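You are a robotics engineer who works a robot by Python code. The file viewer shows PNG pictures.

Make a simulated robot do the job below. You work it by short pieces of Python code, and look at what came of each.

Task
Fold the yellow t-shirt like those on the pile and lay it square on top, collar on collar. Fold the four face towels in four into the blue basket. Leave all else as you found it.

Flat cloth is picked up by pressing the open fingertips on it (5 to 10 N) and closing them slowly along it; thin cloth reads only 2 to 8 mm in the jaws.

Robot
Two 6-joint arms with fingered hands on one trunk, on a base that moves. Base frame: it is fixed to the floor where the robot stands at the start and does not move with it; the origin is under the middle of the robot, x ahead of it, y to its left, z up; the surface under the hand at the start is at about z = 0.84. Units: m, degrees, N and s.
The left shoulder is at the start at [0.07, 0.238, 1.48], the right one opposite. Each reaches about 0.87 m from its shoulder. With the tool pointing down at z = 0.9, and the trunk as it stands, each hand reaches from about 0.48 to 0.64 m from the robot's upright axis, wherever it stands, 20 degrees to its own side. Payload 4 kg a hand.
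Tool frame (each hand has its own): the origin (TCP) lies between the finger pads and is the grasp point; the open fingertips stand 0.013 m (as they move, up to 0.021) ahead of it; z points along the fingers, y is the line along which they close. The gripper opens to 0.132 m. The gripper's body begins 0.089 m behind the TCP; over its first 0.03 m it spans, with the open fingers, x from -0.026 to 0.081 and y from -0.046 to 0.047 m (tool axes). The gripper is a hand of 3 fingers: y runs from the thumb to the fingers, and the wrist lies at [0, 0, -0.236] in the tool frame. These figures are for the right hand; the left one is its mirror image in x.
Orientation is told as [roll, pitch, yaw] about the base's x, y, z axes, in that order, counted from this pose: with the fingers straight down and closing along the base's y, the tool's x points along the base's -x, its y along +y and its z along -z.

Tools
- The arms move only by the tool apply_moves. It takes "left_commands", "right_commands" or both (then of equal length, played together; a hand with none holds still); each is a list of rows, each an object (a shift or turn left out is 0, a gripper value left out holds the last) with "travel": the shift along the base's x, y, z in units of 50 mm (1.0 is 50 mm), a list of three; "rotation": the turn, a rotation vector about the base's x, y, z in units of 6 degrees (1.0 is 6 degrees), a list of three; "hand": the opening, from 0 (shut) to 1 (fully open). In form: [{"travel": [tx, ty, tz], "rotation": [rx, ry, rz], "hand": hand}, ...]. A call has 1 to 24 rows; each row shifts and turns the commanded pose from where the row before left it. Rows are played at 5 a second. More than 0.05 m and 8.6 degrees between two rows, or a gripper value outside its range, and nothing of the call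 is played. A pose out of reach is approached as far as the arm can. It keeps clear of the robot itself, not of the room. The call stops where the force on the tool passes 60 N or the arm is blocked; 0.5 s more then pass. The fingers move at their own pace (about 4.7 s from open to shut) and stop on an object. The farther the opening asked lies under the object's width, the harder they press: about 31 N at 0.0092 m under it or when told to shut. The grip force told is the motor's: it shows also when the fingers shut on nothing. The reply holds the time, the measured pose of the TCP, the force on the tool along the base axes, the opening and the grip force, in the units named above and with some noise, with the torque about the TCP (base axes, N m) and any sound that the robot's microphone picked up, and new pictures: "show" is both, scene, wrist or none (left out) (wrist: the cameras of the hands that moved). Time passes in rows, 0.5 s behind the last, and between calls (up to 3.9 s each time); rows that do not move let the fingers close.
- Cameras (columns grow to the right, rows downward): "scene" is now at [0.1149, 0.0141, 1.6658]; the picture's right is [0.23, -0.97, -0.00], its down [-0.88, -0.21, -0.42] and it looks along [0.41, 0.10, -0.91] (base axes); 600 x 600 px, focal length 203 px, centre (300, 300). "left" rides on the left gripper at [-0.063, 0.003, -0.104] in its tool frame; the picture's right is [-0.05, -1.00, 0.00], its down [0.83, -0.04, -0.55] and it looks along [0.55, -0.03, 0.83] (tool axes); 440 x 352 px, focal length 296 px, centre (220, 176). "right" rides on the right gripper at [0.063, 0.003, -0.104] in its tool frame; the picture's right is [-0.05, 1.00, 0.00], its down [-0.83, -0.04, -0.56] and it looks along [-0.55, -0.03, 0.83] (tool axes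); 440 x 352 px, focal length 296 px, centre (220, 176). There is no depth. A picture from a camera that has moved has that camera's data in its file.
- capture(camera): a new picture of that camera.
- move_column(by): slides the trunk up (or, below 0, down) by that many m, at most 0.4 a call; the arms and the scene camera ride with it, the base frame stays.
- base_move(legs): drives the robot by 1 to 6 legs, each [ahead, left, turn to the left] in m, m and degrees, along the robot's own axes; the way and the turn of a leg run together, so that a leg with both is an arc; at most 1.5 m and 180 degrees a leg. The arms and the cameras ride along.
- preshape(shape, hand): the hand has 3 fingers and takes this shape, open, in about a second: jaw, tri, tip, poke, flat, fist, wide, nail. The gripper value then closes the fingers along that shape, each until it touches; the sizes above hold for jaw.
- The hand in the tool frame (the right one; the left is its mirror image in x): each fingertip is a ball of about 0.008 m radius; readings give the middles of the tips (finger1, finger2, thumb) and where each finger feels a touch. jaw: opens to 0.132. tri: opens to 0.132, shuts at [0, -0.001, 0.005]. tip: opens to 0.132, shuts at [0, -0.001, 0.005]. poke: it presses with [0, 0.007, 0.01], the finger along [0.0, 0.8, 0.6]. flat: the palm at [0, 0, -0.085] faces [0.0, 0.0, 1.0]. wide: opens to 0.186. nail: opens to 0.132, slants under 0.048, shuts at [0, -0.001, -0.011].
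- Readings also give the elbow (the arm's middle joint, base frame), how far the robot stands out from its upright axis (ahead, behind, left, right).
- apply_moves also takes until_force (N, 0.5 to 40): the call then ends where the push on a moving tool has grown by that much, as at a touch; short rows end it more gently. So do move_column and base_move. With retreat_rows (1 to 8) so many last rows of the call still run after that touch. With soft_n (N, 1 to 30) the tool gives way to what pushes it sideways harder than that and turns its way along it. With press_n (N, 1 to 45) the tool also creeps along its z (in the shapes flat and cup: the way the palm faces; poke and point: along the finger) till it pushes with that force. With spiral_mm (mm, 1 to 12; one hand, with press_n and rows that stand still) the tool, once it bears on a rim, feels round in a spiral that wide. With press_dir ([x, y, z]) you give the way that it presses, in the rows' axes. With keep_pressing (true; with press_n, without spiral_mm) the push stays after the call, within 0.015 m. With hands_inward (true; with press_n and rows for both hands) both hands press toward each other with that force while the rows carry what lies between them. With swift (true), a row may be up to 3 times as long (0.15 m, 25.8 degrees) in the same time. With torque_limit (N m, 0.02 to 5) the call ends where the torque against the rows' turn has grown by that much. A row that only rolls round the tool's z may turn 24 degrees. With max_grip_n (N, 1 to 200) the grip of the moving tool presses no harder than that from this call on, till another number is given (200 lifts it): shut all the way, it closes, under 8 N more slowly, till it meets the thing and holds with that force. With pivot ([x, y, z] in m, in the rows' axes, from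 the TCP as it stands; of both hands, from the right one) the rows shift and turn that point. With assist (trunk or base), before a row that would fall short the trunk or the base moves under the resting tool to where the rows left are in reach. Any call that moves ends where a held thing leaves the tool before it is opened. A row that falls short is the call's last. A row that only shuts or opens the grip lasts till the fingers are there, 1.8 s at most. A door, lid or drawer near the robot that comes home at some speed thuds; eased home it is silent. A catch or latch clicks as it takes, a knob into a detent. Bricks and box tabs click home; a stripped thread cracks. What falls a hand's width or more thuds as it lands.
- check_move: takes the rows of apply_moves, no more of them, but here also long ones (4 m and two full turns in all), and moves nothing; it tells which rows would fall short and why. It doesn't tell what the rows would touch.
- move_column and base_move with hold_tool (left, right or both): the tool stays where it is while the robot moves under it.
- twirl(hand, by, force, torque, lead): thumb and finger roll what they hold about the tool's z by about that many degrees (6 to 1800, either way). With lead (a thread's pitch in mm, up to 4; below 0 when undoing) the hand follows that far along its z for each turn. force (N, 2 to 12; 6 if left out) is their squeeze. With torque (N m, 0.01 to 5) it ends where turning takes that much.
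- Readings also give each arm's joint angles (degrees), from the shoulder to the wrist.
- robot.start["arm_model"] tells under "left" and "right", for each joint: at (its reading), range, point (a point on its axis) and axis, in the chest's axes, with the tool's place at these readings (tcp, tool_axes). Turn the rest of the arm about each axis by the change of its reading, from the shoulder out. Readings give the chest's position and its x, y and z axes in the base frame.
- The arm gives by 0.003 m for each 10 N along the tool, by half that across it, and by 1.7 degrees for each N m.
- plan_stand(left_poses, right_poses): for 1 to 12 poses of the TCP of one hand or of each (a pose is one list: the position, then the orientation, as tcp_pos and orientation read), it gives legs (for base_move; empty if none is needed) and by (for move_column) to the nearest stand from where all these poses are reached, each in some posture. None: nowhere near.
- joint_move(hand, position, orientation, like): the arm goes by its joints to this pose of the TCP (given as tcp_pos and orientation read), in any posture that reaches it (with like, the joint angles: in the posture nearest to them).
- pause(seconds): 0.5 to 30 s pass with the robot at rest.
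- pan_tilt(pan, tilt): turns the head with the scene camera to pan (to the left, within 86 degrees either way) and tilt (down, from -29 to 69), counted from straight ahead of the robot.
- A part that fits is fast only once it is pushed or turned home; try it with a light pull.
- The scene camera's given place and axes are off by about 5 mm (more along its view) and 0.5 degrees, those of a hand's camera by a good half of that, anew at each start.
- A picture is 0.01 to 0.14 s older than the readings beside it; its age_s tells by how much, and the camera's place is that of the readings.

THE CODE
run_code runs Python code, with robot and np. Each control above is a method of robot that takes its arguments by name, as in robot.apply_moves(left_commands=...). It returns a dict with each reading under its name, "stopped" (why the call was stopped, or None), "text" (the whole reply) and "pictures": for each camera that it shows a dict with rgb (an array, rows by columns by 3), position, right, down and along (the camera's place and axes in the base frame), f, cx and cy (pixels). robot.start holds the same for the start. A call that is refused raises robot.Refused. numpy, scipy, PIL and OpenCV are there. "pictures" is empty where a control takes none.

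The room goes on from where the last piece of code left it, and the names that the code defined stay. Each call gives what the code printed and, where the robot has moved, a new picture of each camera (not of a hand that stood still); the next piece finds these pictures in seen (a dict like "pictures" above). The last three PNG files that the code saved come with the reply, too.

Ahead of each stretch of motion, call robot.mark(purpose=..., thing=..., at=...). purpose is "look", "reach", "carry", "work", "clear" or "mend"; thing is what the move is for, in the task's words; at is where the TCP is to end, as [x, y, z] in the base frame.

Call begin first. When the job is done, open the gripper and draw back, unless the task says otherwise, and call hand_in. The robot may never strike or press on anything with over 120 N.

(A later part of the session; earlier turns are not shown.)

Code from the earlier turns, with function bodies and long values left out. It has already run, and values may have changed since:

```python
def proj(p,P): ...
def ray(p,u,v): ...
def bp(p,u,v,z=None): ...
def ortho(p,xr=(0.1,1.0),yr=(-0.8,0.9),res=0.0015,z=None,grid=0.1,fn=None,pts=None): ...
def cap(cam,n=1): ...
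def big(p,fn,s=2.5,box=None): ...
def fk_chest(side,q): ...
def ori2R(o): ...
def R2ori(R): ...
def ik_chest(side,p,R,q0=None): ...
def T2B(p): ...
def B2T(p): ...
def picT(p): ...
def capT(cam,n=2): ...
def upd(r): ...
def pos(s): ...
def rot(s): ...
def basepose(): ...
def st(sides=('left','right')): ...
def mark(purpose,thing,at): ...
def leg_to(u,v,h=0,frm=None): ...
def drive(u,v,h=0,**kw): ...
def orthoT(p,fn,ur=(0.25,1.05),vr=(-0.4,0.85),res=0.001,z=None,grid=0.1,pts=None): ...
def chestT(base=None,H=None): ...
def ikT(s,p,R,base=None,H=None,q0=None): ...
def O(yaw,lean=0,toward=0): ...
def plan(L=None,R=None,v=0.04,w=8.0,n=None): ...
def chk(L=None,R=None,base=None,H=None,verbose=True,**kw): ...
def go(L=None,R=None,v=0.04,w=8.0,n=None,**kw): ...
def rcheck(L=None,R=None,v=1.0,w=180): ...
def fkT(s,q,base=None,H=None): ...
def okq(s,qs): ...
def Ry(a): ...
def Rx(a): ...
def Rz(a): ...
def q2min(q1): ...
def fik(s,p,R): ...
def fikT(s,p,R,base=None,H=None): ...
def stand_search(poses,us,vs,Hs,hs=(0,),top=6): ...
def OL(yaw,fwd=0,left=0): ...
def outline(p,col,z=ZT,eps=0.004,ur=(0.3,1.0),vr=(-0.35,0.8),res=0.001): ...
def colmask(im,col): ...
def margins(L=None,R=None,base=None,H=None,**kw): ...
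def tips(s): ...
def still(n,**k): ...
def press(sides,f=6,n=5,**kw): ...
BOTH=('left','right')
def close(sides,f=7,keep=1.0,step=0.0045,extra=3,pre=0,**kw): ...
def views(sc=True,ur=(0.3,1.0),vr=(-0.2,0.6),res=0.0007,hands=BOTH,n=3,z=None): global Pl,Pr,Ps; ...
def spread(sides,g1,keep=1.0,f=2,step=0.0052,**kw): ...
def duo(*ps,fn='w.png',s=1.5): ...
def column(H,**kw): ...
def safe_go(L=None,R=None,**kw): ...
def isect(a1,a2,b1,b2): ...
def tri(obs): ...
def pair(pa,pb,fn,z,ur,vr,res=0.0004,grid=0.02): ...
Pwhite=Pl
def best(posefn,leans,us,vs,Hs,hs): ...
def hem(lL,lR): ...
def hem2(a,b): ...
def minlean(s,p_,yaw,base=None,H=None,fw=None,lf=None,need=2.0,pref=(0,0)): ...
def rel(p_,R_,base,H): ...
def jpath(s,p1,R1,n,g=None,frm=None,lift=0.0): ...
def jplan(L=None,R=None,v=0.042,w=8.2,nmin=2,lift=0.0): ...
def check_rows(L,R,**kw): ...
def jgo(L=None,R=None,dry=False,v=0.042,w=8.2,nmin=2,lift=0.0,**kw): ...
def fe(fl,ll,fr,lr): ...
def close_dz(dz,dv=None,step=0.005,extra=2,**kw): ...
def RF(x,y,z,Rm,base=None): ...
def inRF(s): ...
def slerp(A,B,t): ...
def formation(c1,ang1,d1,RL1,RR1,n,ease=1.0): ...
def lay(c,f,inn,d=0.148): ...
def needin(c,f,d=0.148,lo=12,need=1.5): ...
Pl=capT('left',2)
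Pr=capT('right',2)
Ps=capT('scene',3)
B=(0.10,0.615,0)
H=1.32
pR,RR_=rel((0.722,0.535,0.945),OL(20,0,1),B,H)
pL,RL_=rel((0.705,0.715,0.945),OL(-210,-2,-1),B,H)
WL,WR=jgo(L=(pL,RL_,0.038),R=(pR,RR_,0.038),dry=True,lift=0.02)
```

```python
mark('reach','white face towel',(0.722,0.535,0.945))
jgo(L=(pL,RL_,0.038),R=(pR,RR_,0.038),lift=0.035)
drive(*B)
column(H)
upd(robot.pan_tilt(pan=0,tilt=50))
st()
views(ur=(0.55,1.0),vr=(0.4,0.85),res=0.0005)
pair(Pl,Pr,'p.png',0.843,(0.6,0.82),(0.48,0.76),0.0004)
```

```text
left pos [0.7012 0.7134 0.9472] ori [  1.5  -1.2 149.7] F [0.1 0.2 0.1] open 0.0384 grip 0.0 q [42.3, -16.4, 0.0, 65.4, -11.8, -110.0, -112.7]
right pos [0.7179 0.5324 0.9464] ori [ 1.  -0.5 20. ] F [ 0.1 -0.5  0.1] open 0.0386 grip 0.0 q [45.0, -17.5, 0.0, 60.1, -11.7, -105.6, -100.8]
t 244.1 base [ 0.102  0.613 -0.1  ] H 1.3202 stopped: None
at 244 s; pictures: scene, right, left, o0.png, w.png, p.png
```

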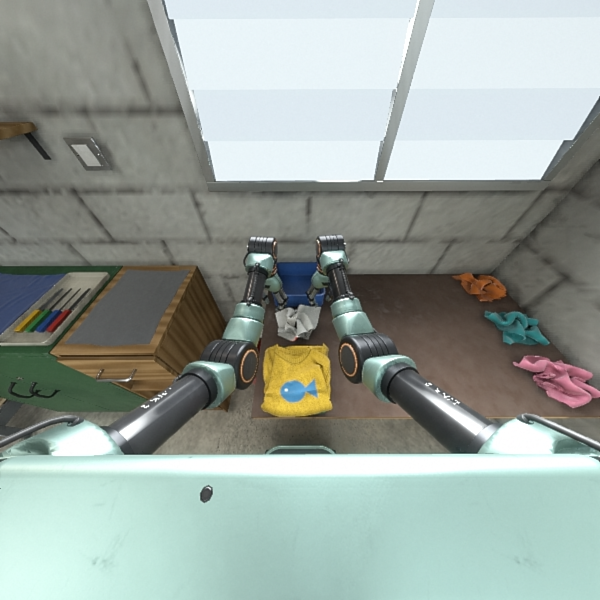

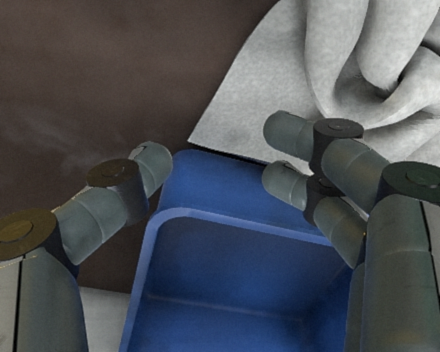

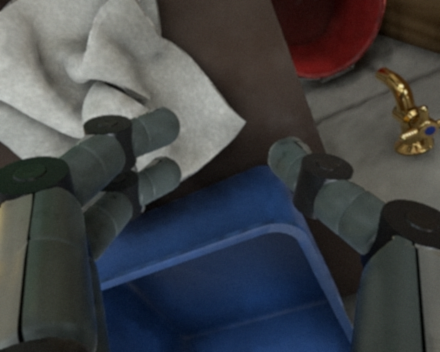

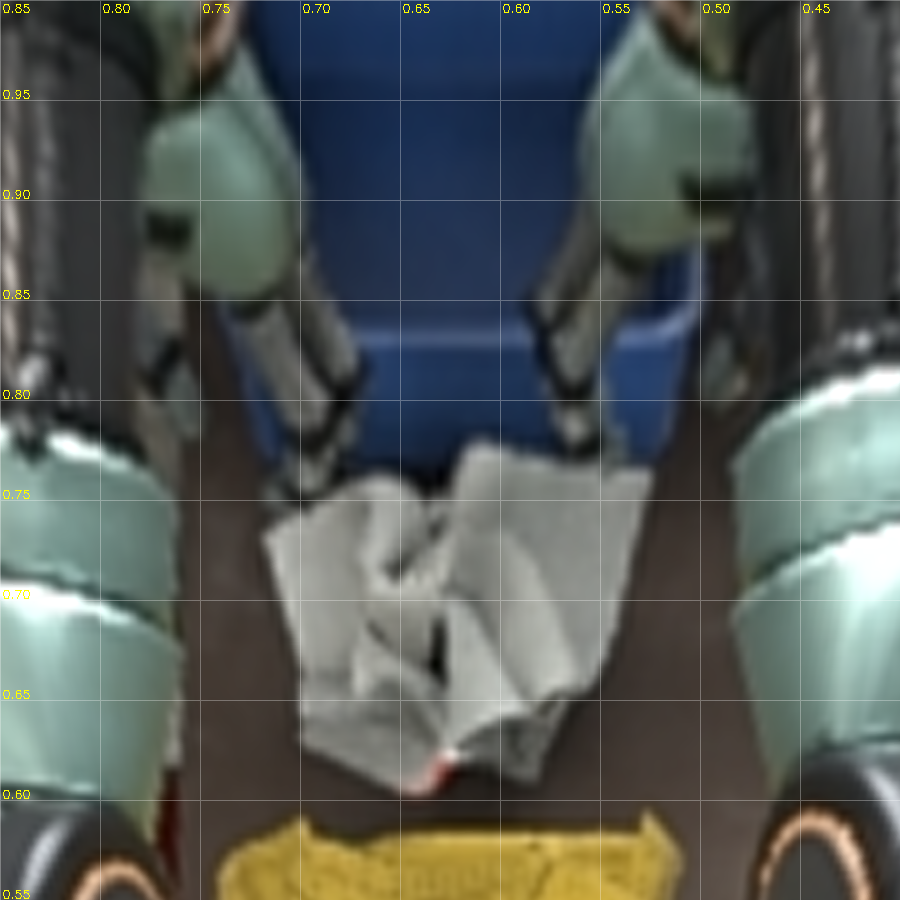

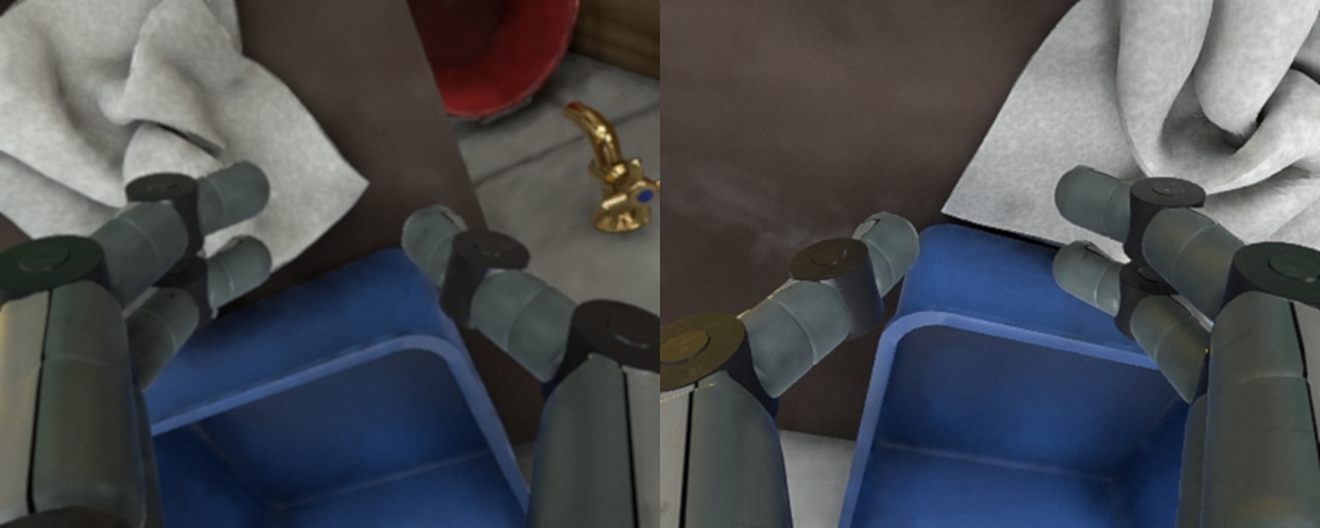

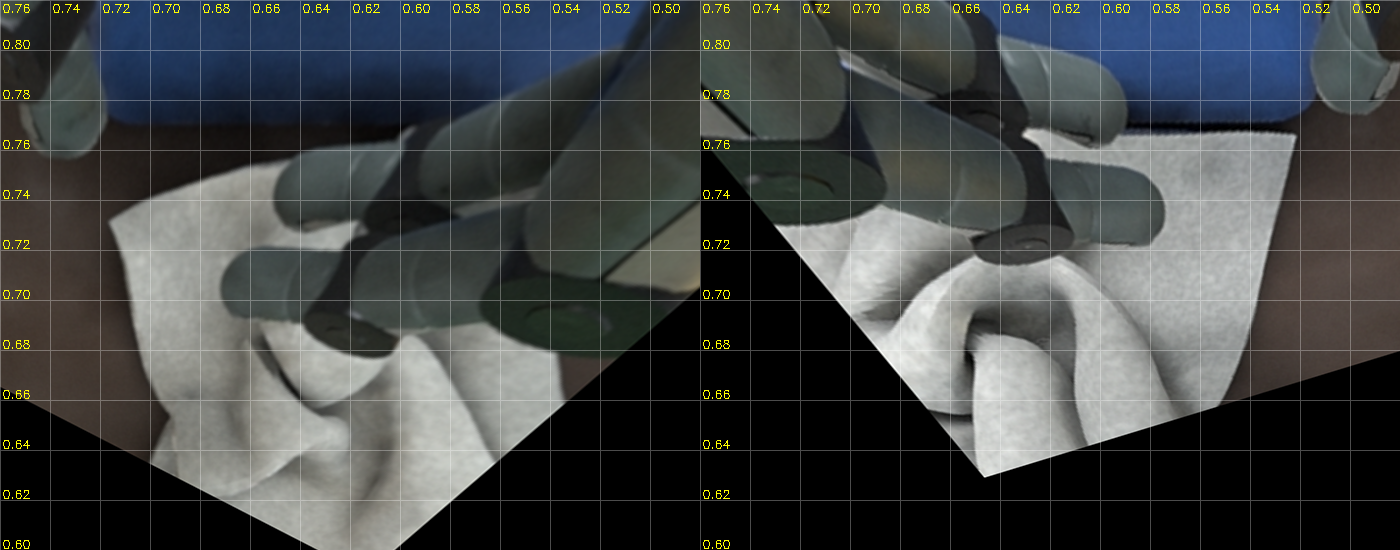

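```python
print('FL',tri([(Pl,(246,122)),(Pwhite,(262,192.4))]))
print('FR',tri([(Pr,(188,142)),(Pwhite,(146,20.8))]))
for z in (0.91,0.92,0.93):
    print(z,'R',[bp(Pr,x,y,z)[:2].round(3) for x,y in ((185,207),(240,219),(325,238),(148,222),(130,300))],'L',[bp(Pl,x,y,z)[:2].round(3) for x,y in ((105,281),(200,246),(270,224),(305,232),(340,310))])
pair(Pl,Pr,'p.png',0.92,(0.68,0.9),(0.48,0.76),0.0004)
orthoT(Ps,'o0.png',ur=(0.7,1.0),vr=(0.45,0.8),res=0.0005,grid=0.02,z=0.92)
```

```text
FL (array([0.7267, 0.7179, 0.8508]), [2.5, 1.7])
FR (array([0.7688, 0.5219, 0.837 ]), [1.6, 1.4])
0.91 R [array([0.775, 0.528]), array([0.775, 0.563]), array([0.776, 0.624]), array([0.794, 0.508]), array([0.88 , 0.508])] L [array([0.773, 0.578]), array([0.772, 0.66 ]), array([0.775, 0.71 ]), array([0.791, 0.728]), array([0.882, 0.726])]
0.92 R [array([0.767, 0.526]), array([0.767, 0.559]), array([0.767, 0.616]), array([0.784, 0.508]), array([0.864, 0.508])] L [array([0.765, 0.589]), array([0.764, 0.666]), array([0.766, 0.712]), array([0.781, 0.729]), array([0.866, 0.727])]
0.93 R [array([0.758, 0.525]), array([0.758, 0.556]), array([0.759, 0.608]), array([0.774, 0.508]), array([0.848, 0.508])] L [array([0.756, 0.601]), array([0.755, 0.672]), array([0.757, 0.715]), array([0.771, 0.73 ]), array([0.849, 0.728])]
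at 244 s; pictures: p.png, o0.png
```

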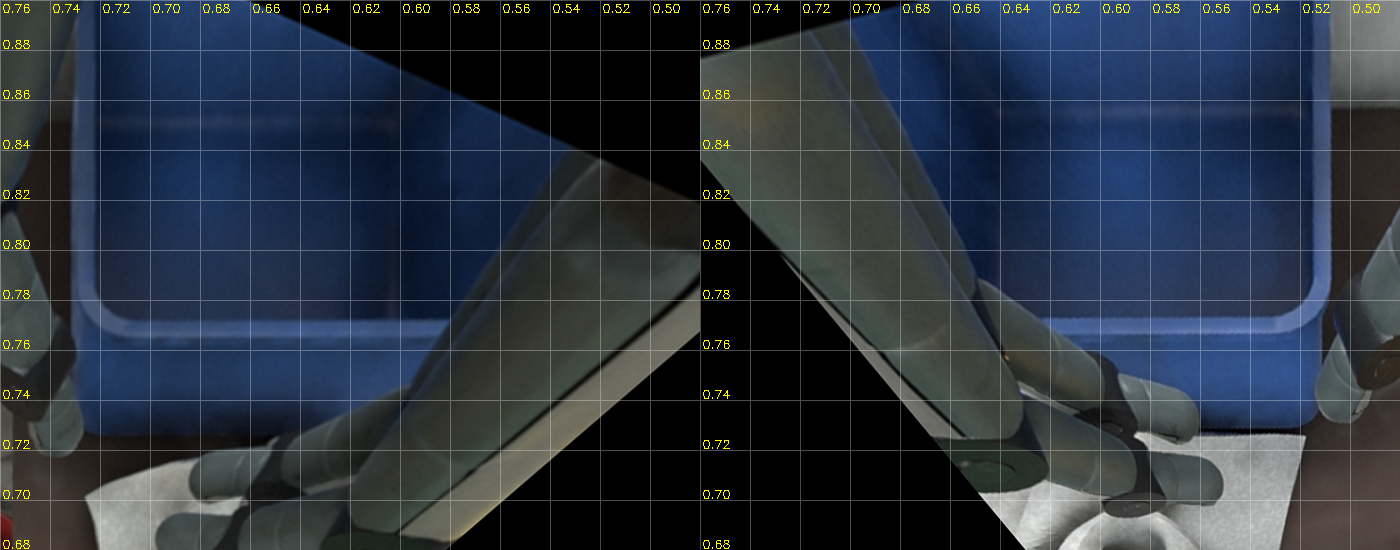

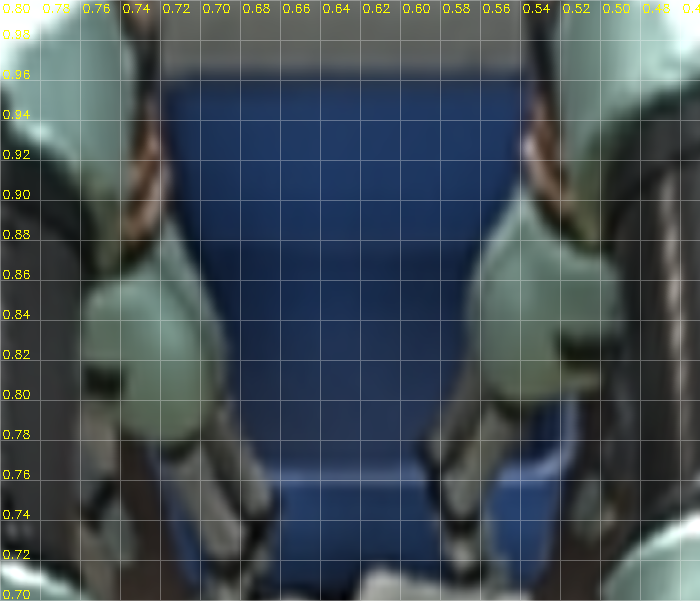

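```python
def OY(yaw,ly=3,lx=0):
    "hand at yaw, fingers leaned by ly toward the finger side (tool +y) and by lx toward azimuth yaw"
    a=np.radians(yaw); f=lx*np.cos(a)-ly*np.sin(a); l=lx*np.sin(a)+ly*np.cos(a)
    return OL(yaw,f,l)
RR_=OY(20,3); RL_=OY(-210,3)
L=[((0.709,0.694,0.905),RL_,None),((0.710,0.688,0.862),RL_,None)]
R=[((0.733,0.550,0.905),RR_,None),((0.736,0.554,0.862),RR_,None)]
print(rcheck(L,R)['text'],margins(L,R))
mark('reach','white face towel',(0.736,0.554,0.853))
safe_go(L,R,v=[0.03,0.022])
st()
press(BOTH,8,4)
st(); print(tips('left').round(3),tips('right').round(3))
views(sc=False)
```

```text
every row is in reach
left fingertips at the last pose, as now bent (base frame): [[0.833, 0.476, 0.858], [0.85, 0.459, 0.858], [0.88, 0.507, 0.856]]
right fingertips at the last pose, as now bent (base frame): [[0.838, 0.377, 0.858], [0.862, 0.379, 0.858], [0.855, 0.323, 0.856]] {'left': (0.1, 0, 4), 'right': (0.5, 0, 4)}
left pos [0.7093 0.6882 0.8619] ori [  2.8   0.  150.2] F [0.4 0.4 1.7] open 0.0384 grip 0.2 q [42.9, -16.1, 0.0, 48.6, -9.1, -93.3, -109.0]
right pos [0.7363 0.5544 0.8614] ori [ 3.  -0.1 20. ] F [ 0.1 -0.5  0.4] open 0.0386 grip 0.0 q [53.8, -15.8, 0.0, 28.9, -6.4, -83.9, -96.6]
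t 245.4 base [ 0.102  0.613 -0.1  ] H 1.3202 stopped: None
left pos [0.7094 0.6878 0.8589] ori [  2.8   0.2 150.2] F [0.3 0.2 5.6] open 0.0375 grip 0.2 q [43.3, -15.9, 0.0, 47.2, -8.8, -92.2, -108.8]
right pos [0.737  0.5547 0.857 ] ori [ 2.6 -0.3 19.9] F [-1.2 -1.2  7.1] open 0.0384 grip 0.1 q [55.7, -15.8, 0.0, 24.4, -6.3, -81.2, -96.0]
t 246.7 base [ 0.102  0.613 -0.1  ] H 1.3203 stopped: None
[[0.685 0.67  0.855]
 [0.706 0.658 0.855]
 [0.723 0.711 0.854]] [[0.716 0.577 0.853]
 [0.74  0.584 0.853]
 [0.747 0.529 0.852]]
at 247 s; pictures: scene, right, left, w.png
```

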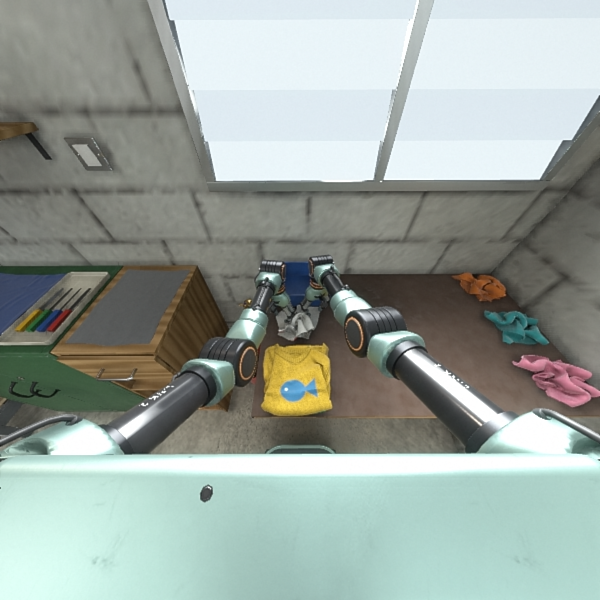

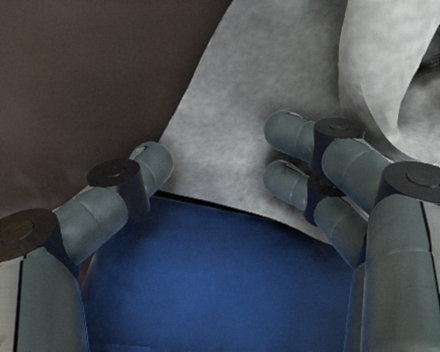

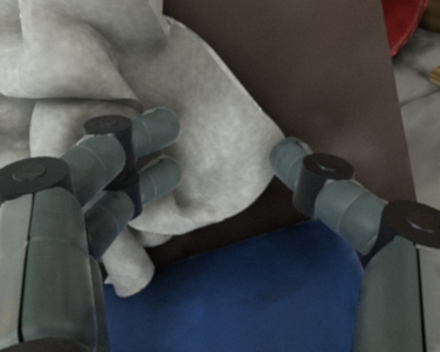

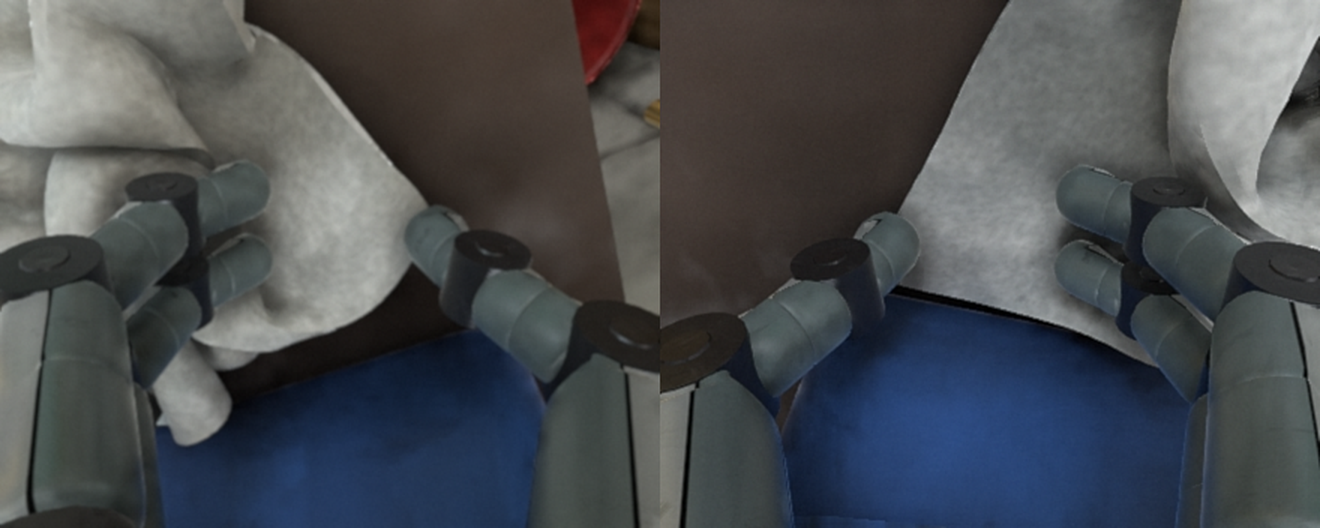

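```python
mark('work','white face towel',pos('right'))
close(BOTH,8,keep=0.0,pre=1,extra=3)
st(); views(sc=False)
```

```text
left pos [0.7082 0.6844 0.8549] ori [  3.4   0.4 149.9] F [-2.4 -4.1  7.5] open 0.0138 grip 31.3 q [43.7, -15.9, 0.0, 45.6, -8.0, -91.1, -108.9]
right pos [0.7357 0.5577 0.8534] ori [ 3.3 -0.3 20.2] F [-3.8  3.4  8.4] open 0.0117 grip 30.8 q [57.9, -15.6, 0.0, 19.5, -5.0, -78.5, -96.0]
t 251.2 base [ 0.102  0.613 -0.1  ] H 1.3202 stopped: None
at 251 s; pictures: scene, right, left, w.png
```

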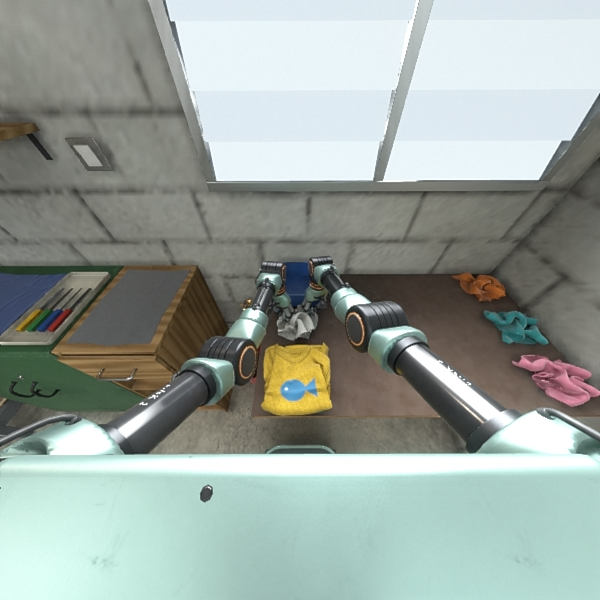

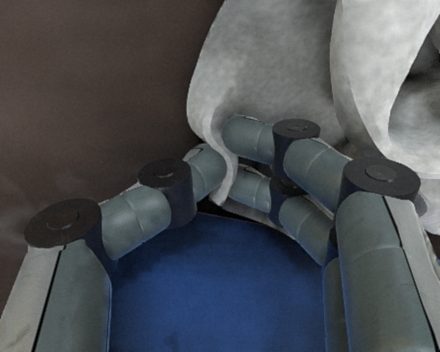

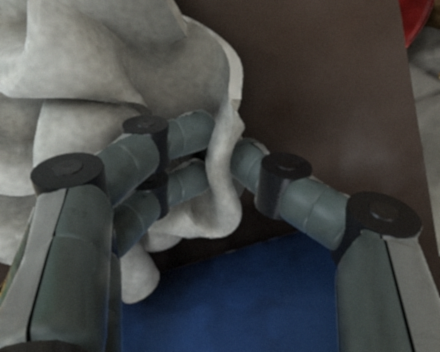

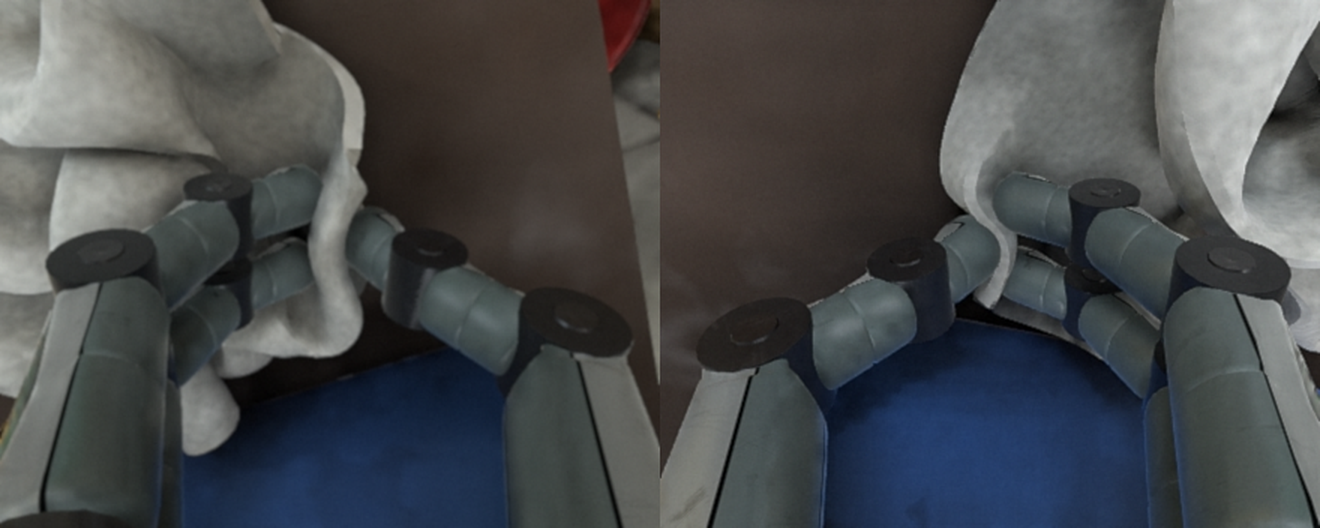

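```python
L=[((0.703,0.692,0.885),OY(-212,4),None),((0.675,0.715,0.96),OY(-222,5),None),((0.665,0.722,1.04),OY(-230,6),None)]
R=[((0.727,0.553,0.885),OY(20,3),None),((0.69,0.53,0.96),OY(20,3),None),((0.675,0.522,1.04),OY(20,5),None)]
print(rcheck(L,R)['text'],margins(L,R))
for s,p,yaw in (('left',(0.665,0.722,1.04),-230),('right',(0.675,0.522,1.04),20),('left',(0.68,0.72,0.96),-222),('right',(0.69,0.53,0.96),20)):
    print(s,minlean(s,p,yaw,fw=np.arange(-20,41,2),lf=np.arange(-30,31,2),need=1.0))
```

```text
left hand would fall short: row 3 (row 3: joint 5 at its end (1 is at the shoulder); short by 0.081 m and 8.0 degrees; the last pose is in reach with the trunk moved by 0.1 m; with assist the robot looks for a place from which the rows are in reach)
right hand would fall short: row 2, 3 (row 2: the arm would meet the robot's body; short by 0.043 m and 0.0 degrees; no clear posture reaches the last pose from here; it does with the base 0.071 m ahead and 0.071 to the left and the trunk moved by 0.15; it does with the tool turned by [23.0, -19.0, -2.0] degrees about the base axes; with assist the robot looks for a place from which the rows are in reach)
left fingertips at the last pose, as now bent (base frame): [[0.811, 0.54, 1.033], [0.821, 0.517, 1.033], [0.835, 0.538, 1.034]]
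right fingertips at the last pose, as now bent (base frame): [[0.772, 0.341, 1.034], [0.796, 0.343, 1.034], [0.785, 0.327, 1.037]] {'left': (-12.5, 6, 7), 'right': (-9.2, 6, 7)}
left (np.float64(26.90724809414742), np.int64(18), np.int64(-20))
right (np.float64(27.202941017470888), np.int64(16), np.int64(22))
left (np.float64(6.324555320336759), np.int64(-2), np.int64(-6))
right (np.float64(8.246211251235321), np.int64(-8), np.int64(2))
at 251 s; pictures: scene
```

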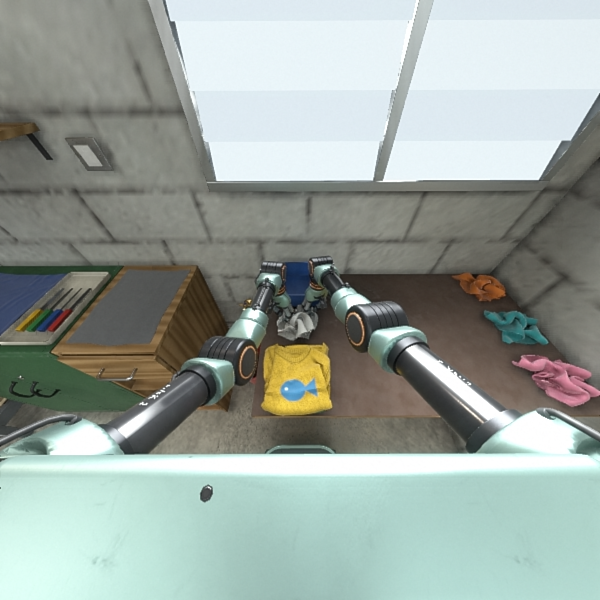

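```python
def AW(s,p,yaw,g=None,need=2.0,pref=(0,0),base=None,H=None,verbose=False):
    d,f,l=minlean(s,p,yaw,base,H,fw=np.arange(-40,61,2),lf=np.arange(-48,49,2),need=need,pref=pref)
    assert f is not None,(s,p)
    if verbose: print(s,np.round(p,3),yaw,int(f),int(l))
    return (np.array(p,float),OL(yaw,f,l),g)
L=[((0.703,0.692,0.885),OY(-212,4),None),AW('left',(0.69,0.712,0.95),-220,pref=(0,-6),verbose=True),AW('left',(0.69,0.72,1.03),-230,pref=(16,-18),need=3,verbose=True)]
R=[((0.729,0.553,0.885),OY(20,3),None),AW('right',(0.71,0.53,0.95),20,pref=(0,6),verbose=True),AW('right',(0.70,0.52,1.03),20,pref=(16,18),need=3,verbose=True)]
print(rcheck(L,R)['text'],margins(L,R))
mark('carry','white face towel',(0.70,0.52,1.2))
safe_go(L,R,v=[0.02,0.035,0.04])
st()
column(1.49)
st(); views(); big(Ps,'a.png',4,box=(200,220,400,420))
```

```text
left [0.69  0.712 0.95 ] -220 -2 -8
left [0.69 0.72 1.03] -230 16 -20
right [0.71 0.53 0.95] 20 -2 6
right [0.7  0.52 1.03] 20 14 20
every row is in reach
left fingertips at the last pose, as now bent (base frame): [[0.836, 0.529, 1.017], [0.845, 0.509, 1.027], [0.859, 0.529, 1.025]]
right fingertips at the last pose, as now bent (base frame): [[0.797, 0.334, 1.022], [0.819, 0.335, 1.03], [0.809, 0.319, 1.026]] {'left': (0.7, 0, 7), 'right': (1.7, 1, 7)}
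left pos [0.691  0.7226 1.0261] ori [  0.5  25.1 130.6] F [ 0.4 -0.3 -0.2] open 0.0122 grip 30.7 q [31.3, -9.7, 0.0, 97.9, 10.3, -111.5, -130.2]
right pos [0.7004 0.5169 1.0263] ori [ 14.2 -19.4  17.5] F [-0.9  0.3  0.8] open 0.0101 grip 31.0 q [34.4, -10.8, 0.0, 92.7, 9.9, -111.5, -100.3]
t 254.2 base [ 0.102  0.613 -0.1  ] H 1.3202 stopped: None
left pos [0.6907 0.7229 1.1946] ori [  0.5  25.  130.6] F [ 0.3 -0.2  0.3] open 0.0122 grip 31.2 q [31.2, -9.7, 0.0, 98.1, 10.3, -111.5, -130.3]
right pos [0.7015 0.5171 1.1948] ori [ 14.2 -19.4  17.5] F [-0.9  0.2  0.6] open 0.0101 grip 31.2 q [34.5, -10.8, 0.0, 92.5, 9.9, -111.4, -100.3]
t 257.1 base [ 0.102  0.613 -0.1  ] H 1.4891 stopped: None
at 260 s; pictures: scene, right, left, o0.png, w.png, a.png
```

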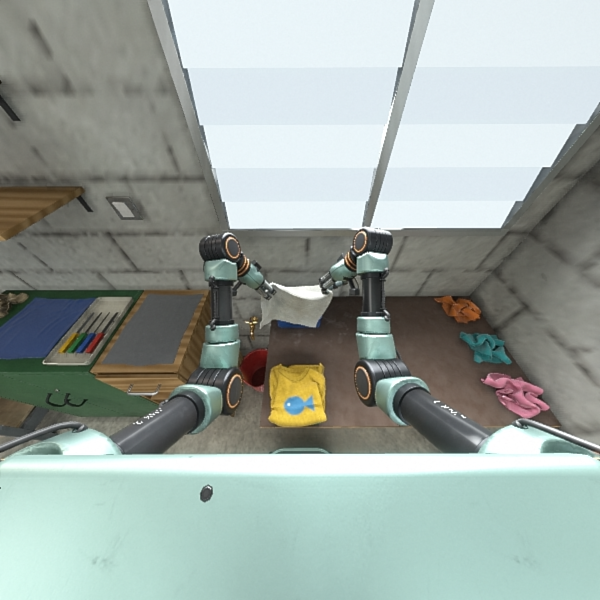

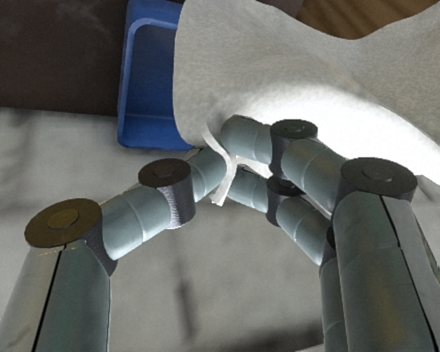

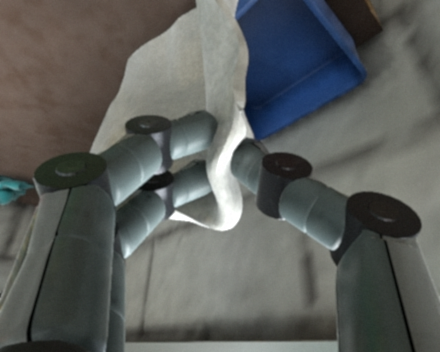

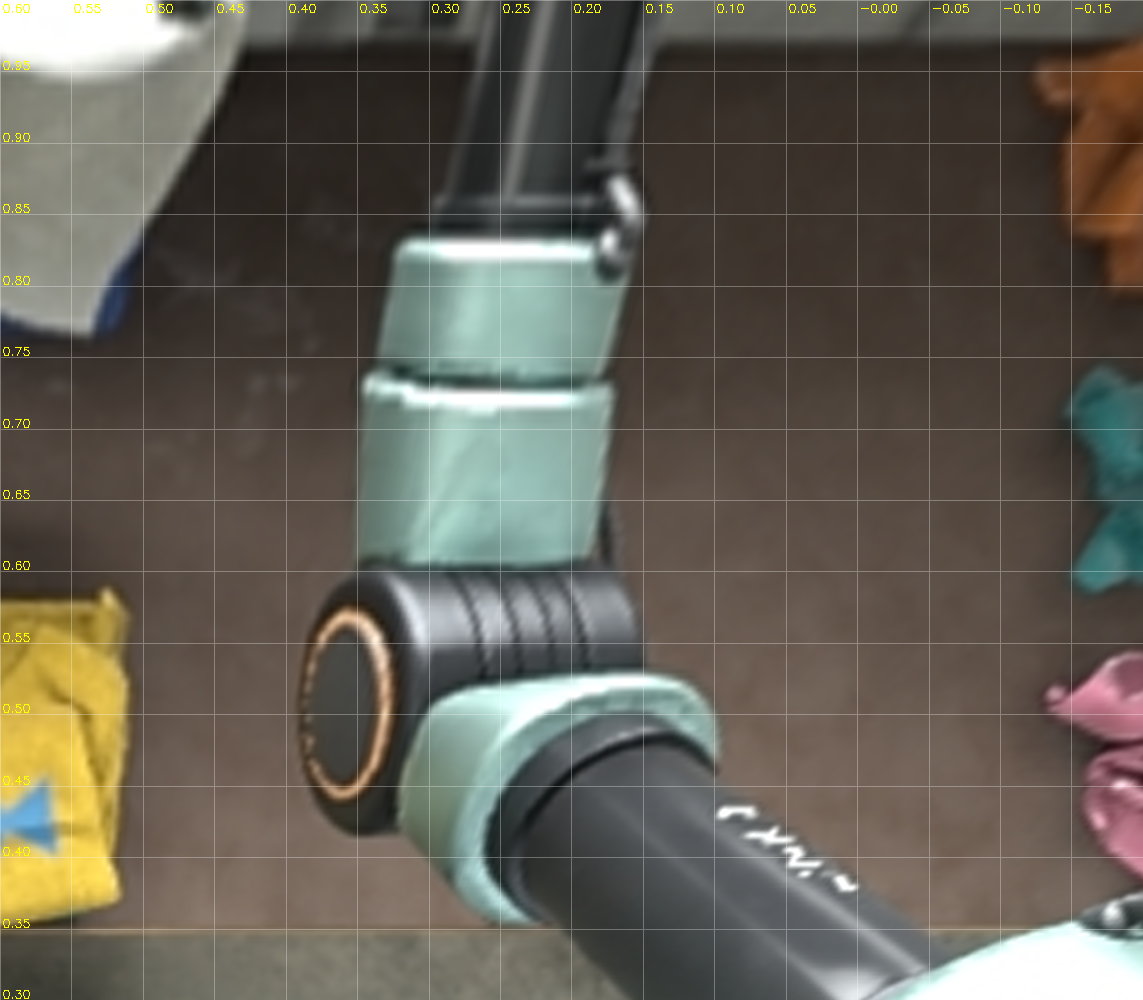

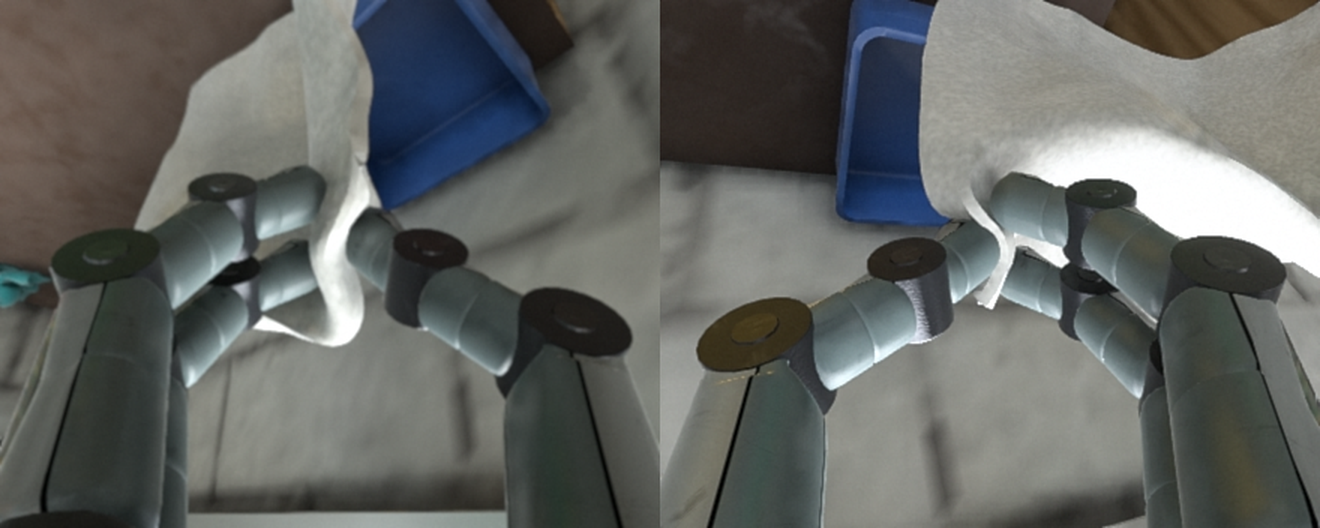

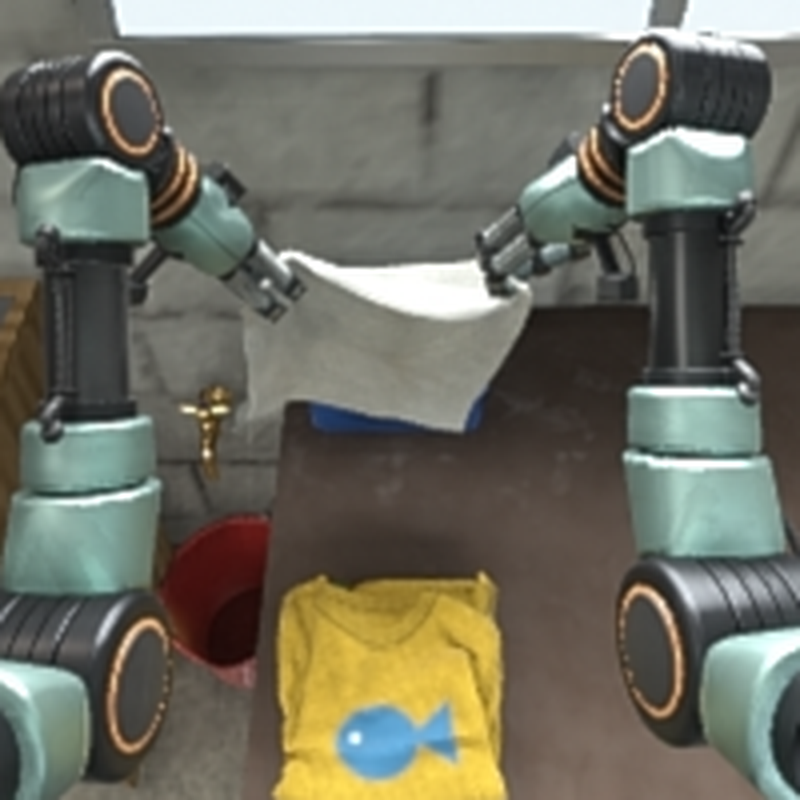

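```python
def onu(p,x,y,u):
    d=ray(p,x,y); return p['position']+d*(u-p['position'][0])/d[0]
for u in (0.64,0.67,0.70,0.73):
    print(u,[onu(Ps,200+x/4,220+y/4,u).round(3)[1:] for x,y in ((247,425),(290,403),(465,432),(530,295),(243,310),(290,253),(400,265))])
big(Ps,'a.png',9,box=(250,270,350,340))
print(Pl['position'],Pr['position'])
```

```text
0.64 [array([0.756, 1.055]), array([0.712, 1.091]), array([0.553, 1.042]), array([0.516, 1.236]), array([0.735, 1.219]), array([0.693, 1.281]), array([0.614, 1.269])]
0.67 [array([0.766, 1.008]), array([0.72 , 1.046]), array([0.549, 0.994]), array([0.509, 1.202]), array([0.744, 1.184]), array([0.698, 1.251]), array([0.614, 1.237])]
0.7 [array([0.777, 0.96 ]), array([0.727, 1.002]), array([0.544, 0.946]), array([0.502, 1.168]), array([0.753, 1.149]), array([0.704, 1.22 ]), array([0.614, 1.206])]
0.73 [array([0.787, 0.913]), array([0.734, 0.957]), array([0.54 , 0.898]), array([0.494, 1.134]), array([0.762, 1.113]), array([0.71, 1.19]), array([0.614, 1.174])]
[0.6240377  0.79745114 1.2641    ] [0.61926015 0.46707887 1.2708    ]
at 260 s; pictures: a.png
```

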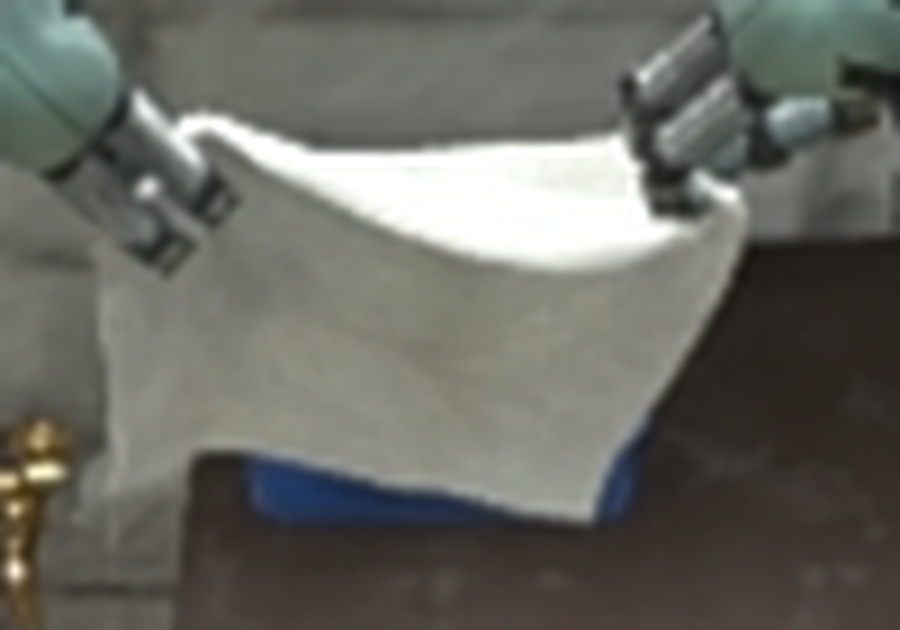

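```python
mark('carry','white face towel',(0.70,0.15,1.195))
drive(0.10,0.25,0)
st()
vc=0.252
def two(u,z,d,yL=-230,yR=20,pf=0,pi=8,g=None,need=2.5,verbose=True,vc_=None,du=0.0):
    c=vc if vc_ is None else vc_
    return AW('left',(u+du,c+d,z),yL,g,pref=(pf,-pi),need=need,verbose=verbose),AW('right',(u,c-d,z),yR,g,pref=(pf,pi),need=need,verbose=verbose)
W=[two(0.695,1.10,0.111,pf=8,pi=14,du=-0.005),two(0.62,1.03,0.111,pf=4,pi=16,du=-0.005),two(0.545,0.965,0.111,pf=0,pi=18,du=-0.005)]
L=[w[0] for w in W]; R=[w[1] for w in W]
print(rcheck(L,R)['text'],margins(L,R))
mark('work','white face towel',R[-1][0])
safe_go(L[:1],R[:1],v=0.03)
st(); views(ur=(0.4,0.95),vr=(0.0,0.5),res=0.0006); big(Ps,'a.png',6,box=(230,260,370,380))
```

```text
left pos [0.6881 0.3641 1.1963] ori [  0.2  25.3 130.2] F [ 0.  -0.1  0.2] open 0.0122 grip 31.2 q [31.1, -9.6, 0.0, 98.3, 10.6, -111.5, -130.6]
right pos [0.6987 0.1583 1.1957] ori [ 14.5 -19.4  17.5] F [-1.1  0.1  0.8] open 0.0101 grip 30.7 q [34.5, -10.6, 0.0, 92.7, 10.3, -111.5, -100.1]
t 263.1 base [ 0.1    0.257 -0.4  ] H 1.4891 stopped: None
left [0.69  0.363 1.1  ] -230 6 -14
right [0.695 0.141 1.1  ] 20 8 14
left [0.615 0.363 1.03 ] -230 4 -22
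right [0.62  0.141 1.03 ] 20 2 20
left [0.54  0.363 0.965] -230 0 -24
right [0.545 0.141 0.965] 20 0 22
every row is in reach
left fingertips at the last pose, as now bent (base frame): [[0.598, 0.221, 0.96], [0.609, 0.201, 0.968], [0.622, 0.219, 0.962]]
right fingertips at the last pose, as now bent (base frame): [[0.55, 0.008, 0.964], [0.574, 0.01, 0.967], [0.563, -0.005, 0.964]] {'left': (1.7, 4, 9), 'right': (2.5, 4, 9)}
left pos [0.69   0.3629 1.0988] ori [  4.6  14.6 130.5] F [-0.  -2.   0.1] open 0.012 grip 30.3 q [31.7, -10.5, 0.0, 80.5, 4.7, -105.1, -133.6]
right pos [0.6955 0.1424 1.1001] ori [ 10.6 -12.3  18.8] F [-0.7  2.1  0.8] open 0.0101 grip 31.0 q [31.0, -9.7, 0.0, 81.7, 5.1, -103.6, -103.9]
t 265.5 base [ 0.1    0.257 -0.4  ] H 1.4891 stopped: None
at 267 s; pictures: scene, right, left, o0.png, w.png, a.png
```

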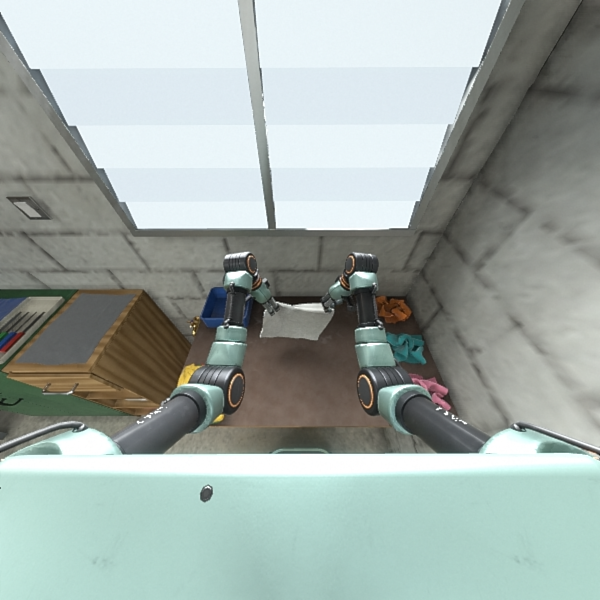

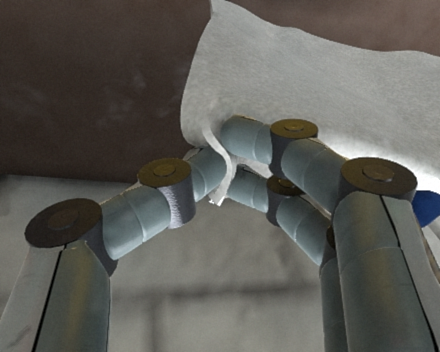

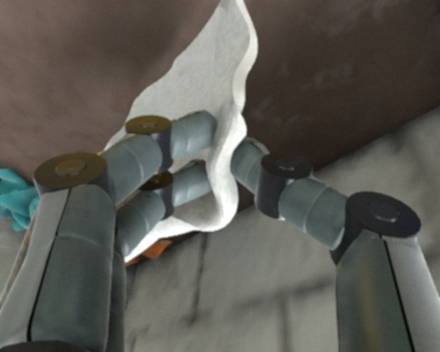

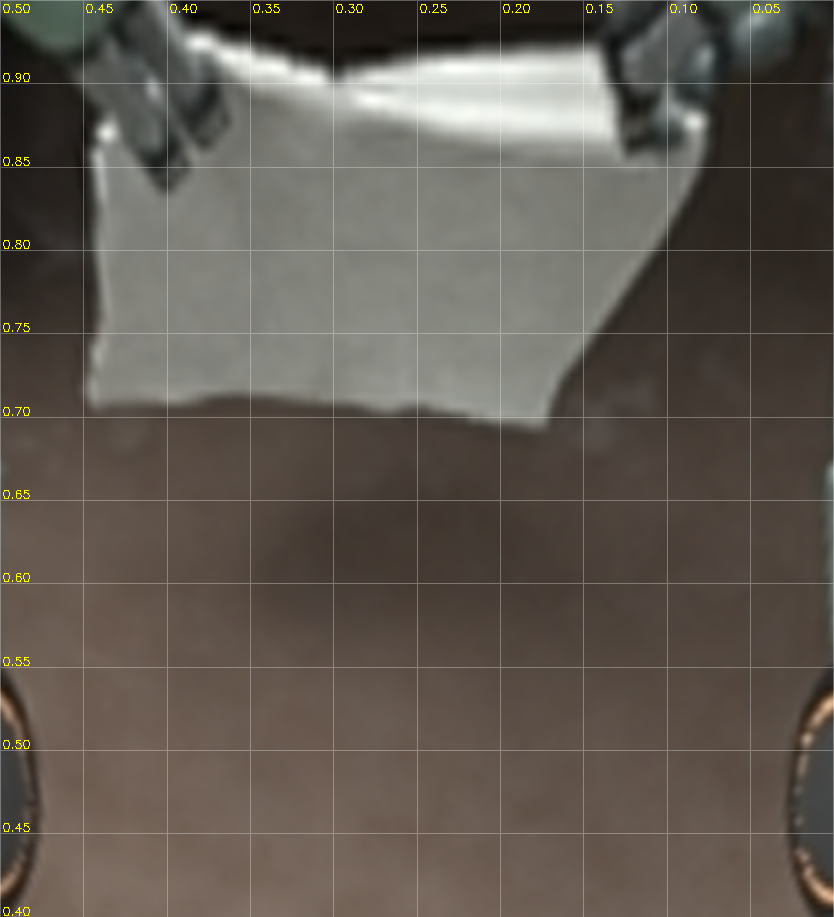

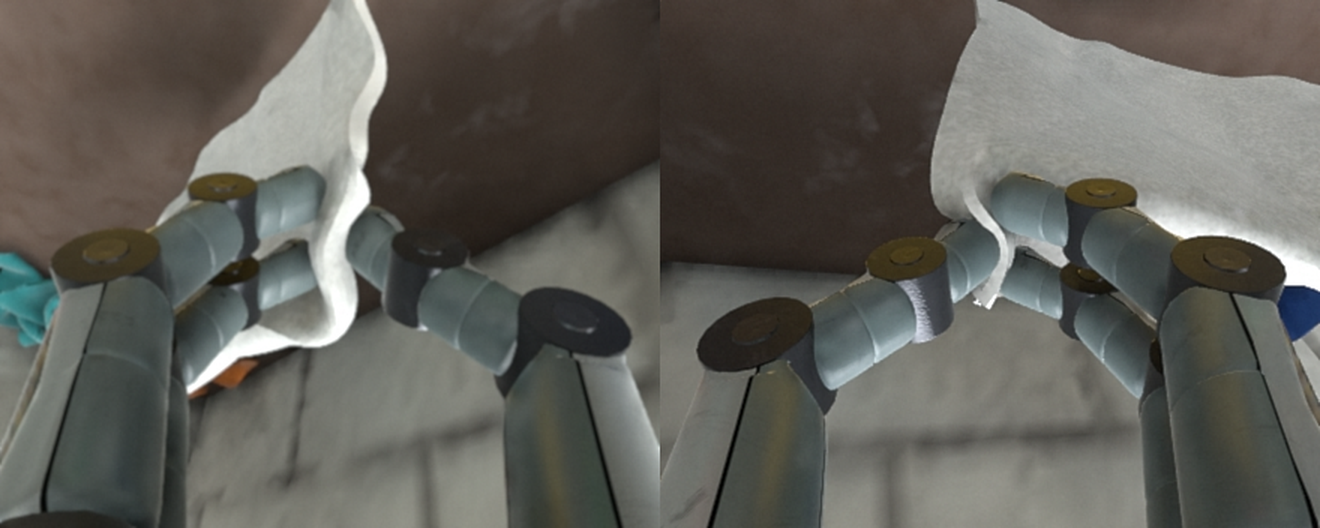

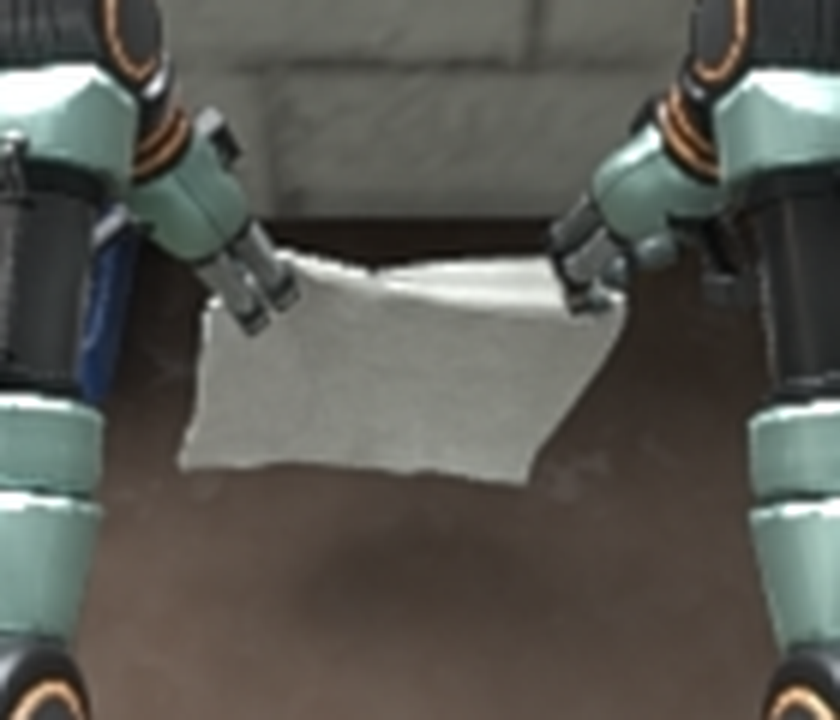

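```python
print('BR',tri([(Ps,(318,340.5)),(Pr,(211,-3))]))
print('BL',tri([(Ps,(260,338)),(Pl,(227,-5))]))
for u in (0.66,0.68,0.70):
    print(u,[onu(Ps,230+x/6,260+y/6,u).round(3)[1:] for x,y in ((180,468),(350,468),(528,484),(625,298),(205,305),(280,250),(372,272),(550,258))])
print(tri([(Ps,(230+280/6,260+250/6)),(Pl,(228,228))]))
```

```text
BR (array([0.6836, 0.1753, 0.864 ]), [0.4, 1.9])
BL (array([0.6466, 0.398 , 0.9918]), [6.8, 58.7])
0.66 [array([0.427, 0.926]), array([0.306, 0.927]), array([0.178, 0.903]), array([0.137, 1.127]), array([0.383, 1.12 ]), array([0.334, 1.171]), array([0.284, 1.151]), array([0.184, 1.164])]
0.68 [array([0.435, 0.89 ]), array([0.308, 0.891]), array([0.174, 0.866]), array([0.131, 1.1  ]), array([0.389, 1.093]), array([0.338, 1.146]), array([0.285, 1.126]), array([0.18 , 1.139])]
0.7 [array([0.443, 0.855]), array([0.311, 0.855]), array([0.171, 0.83 ]), array([0.126, 1.074]), array([0.395, 1.066]), array([0.341, 1.122]), array([0.286, 1.101]), array([0.177, 1.115])]
(array([0.7123, 0.3437, 1.1105]), [0.6, 5.1])
at 267 s; pictures: none, as the robot has not moved
```

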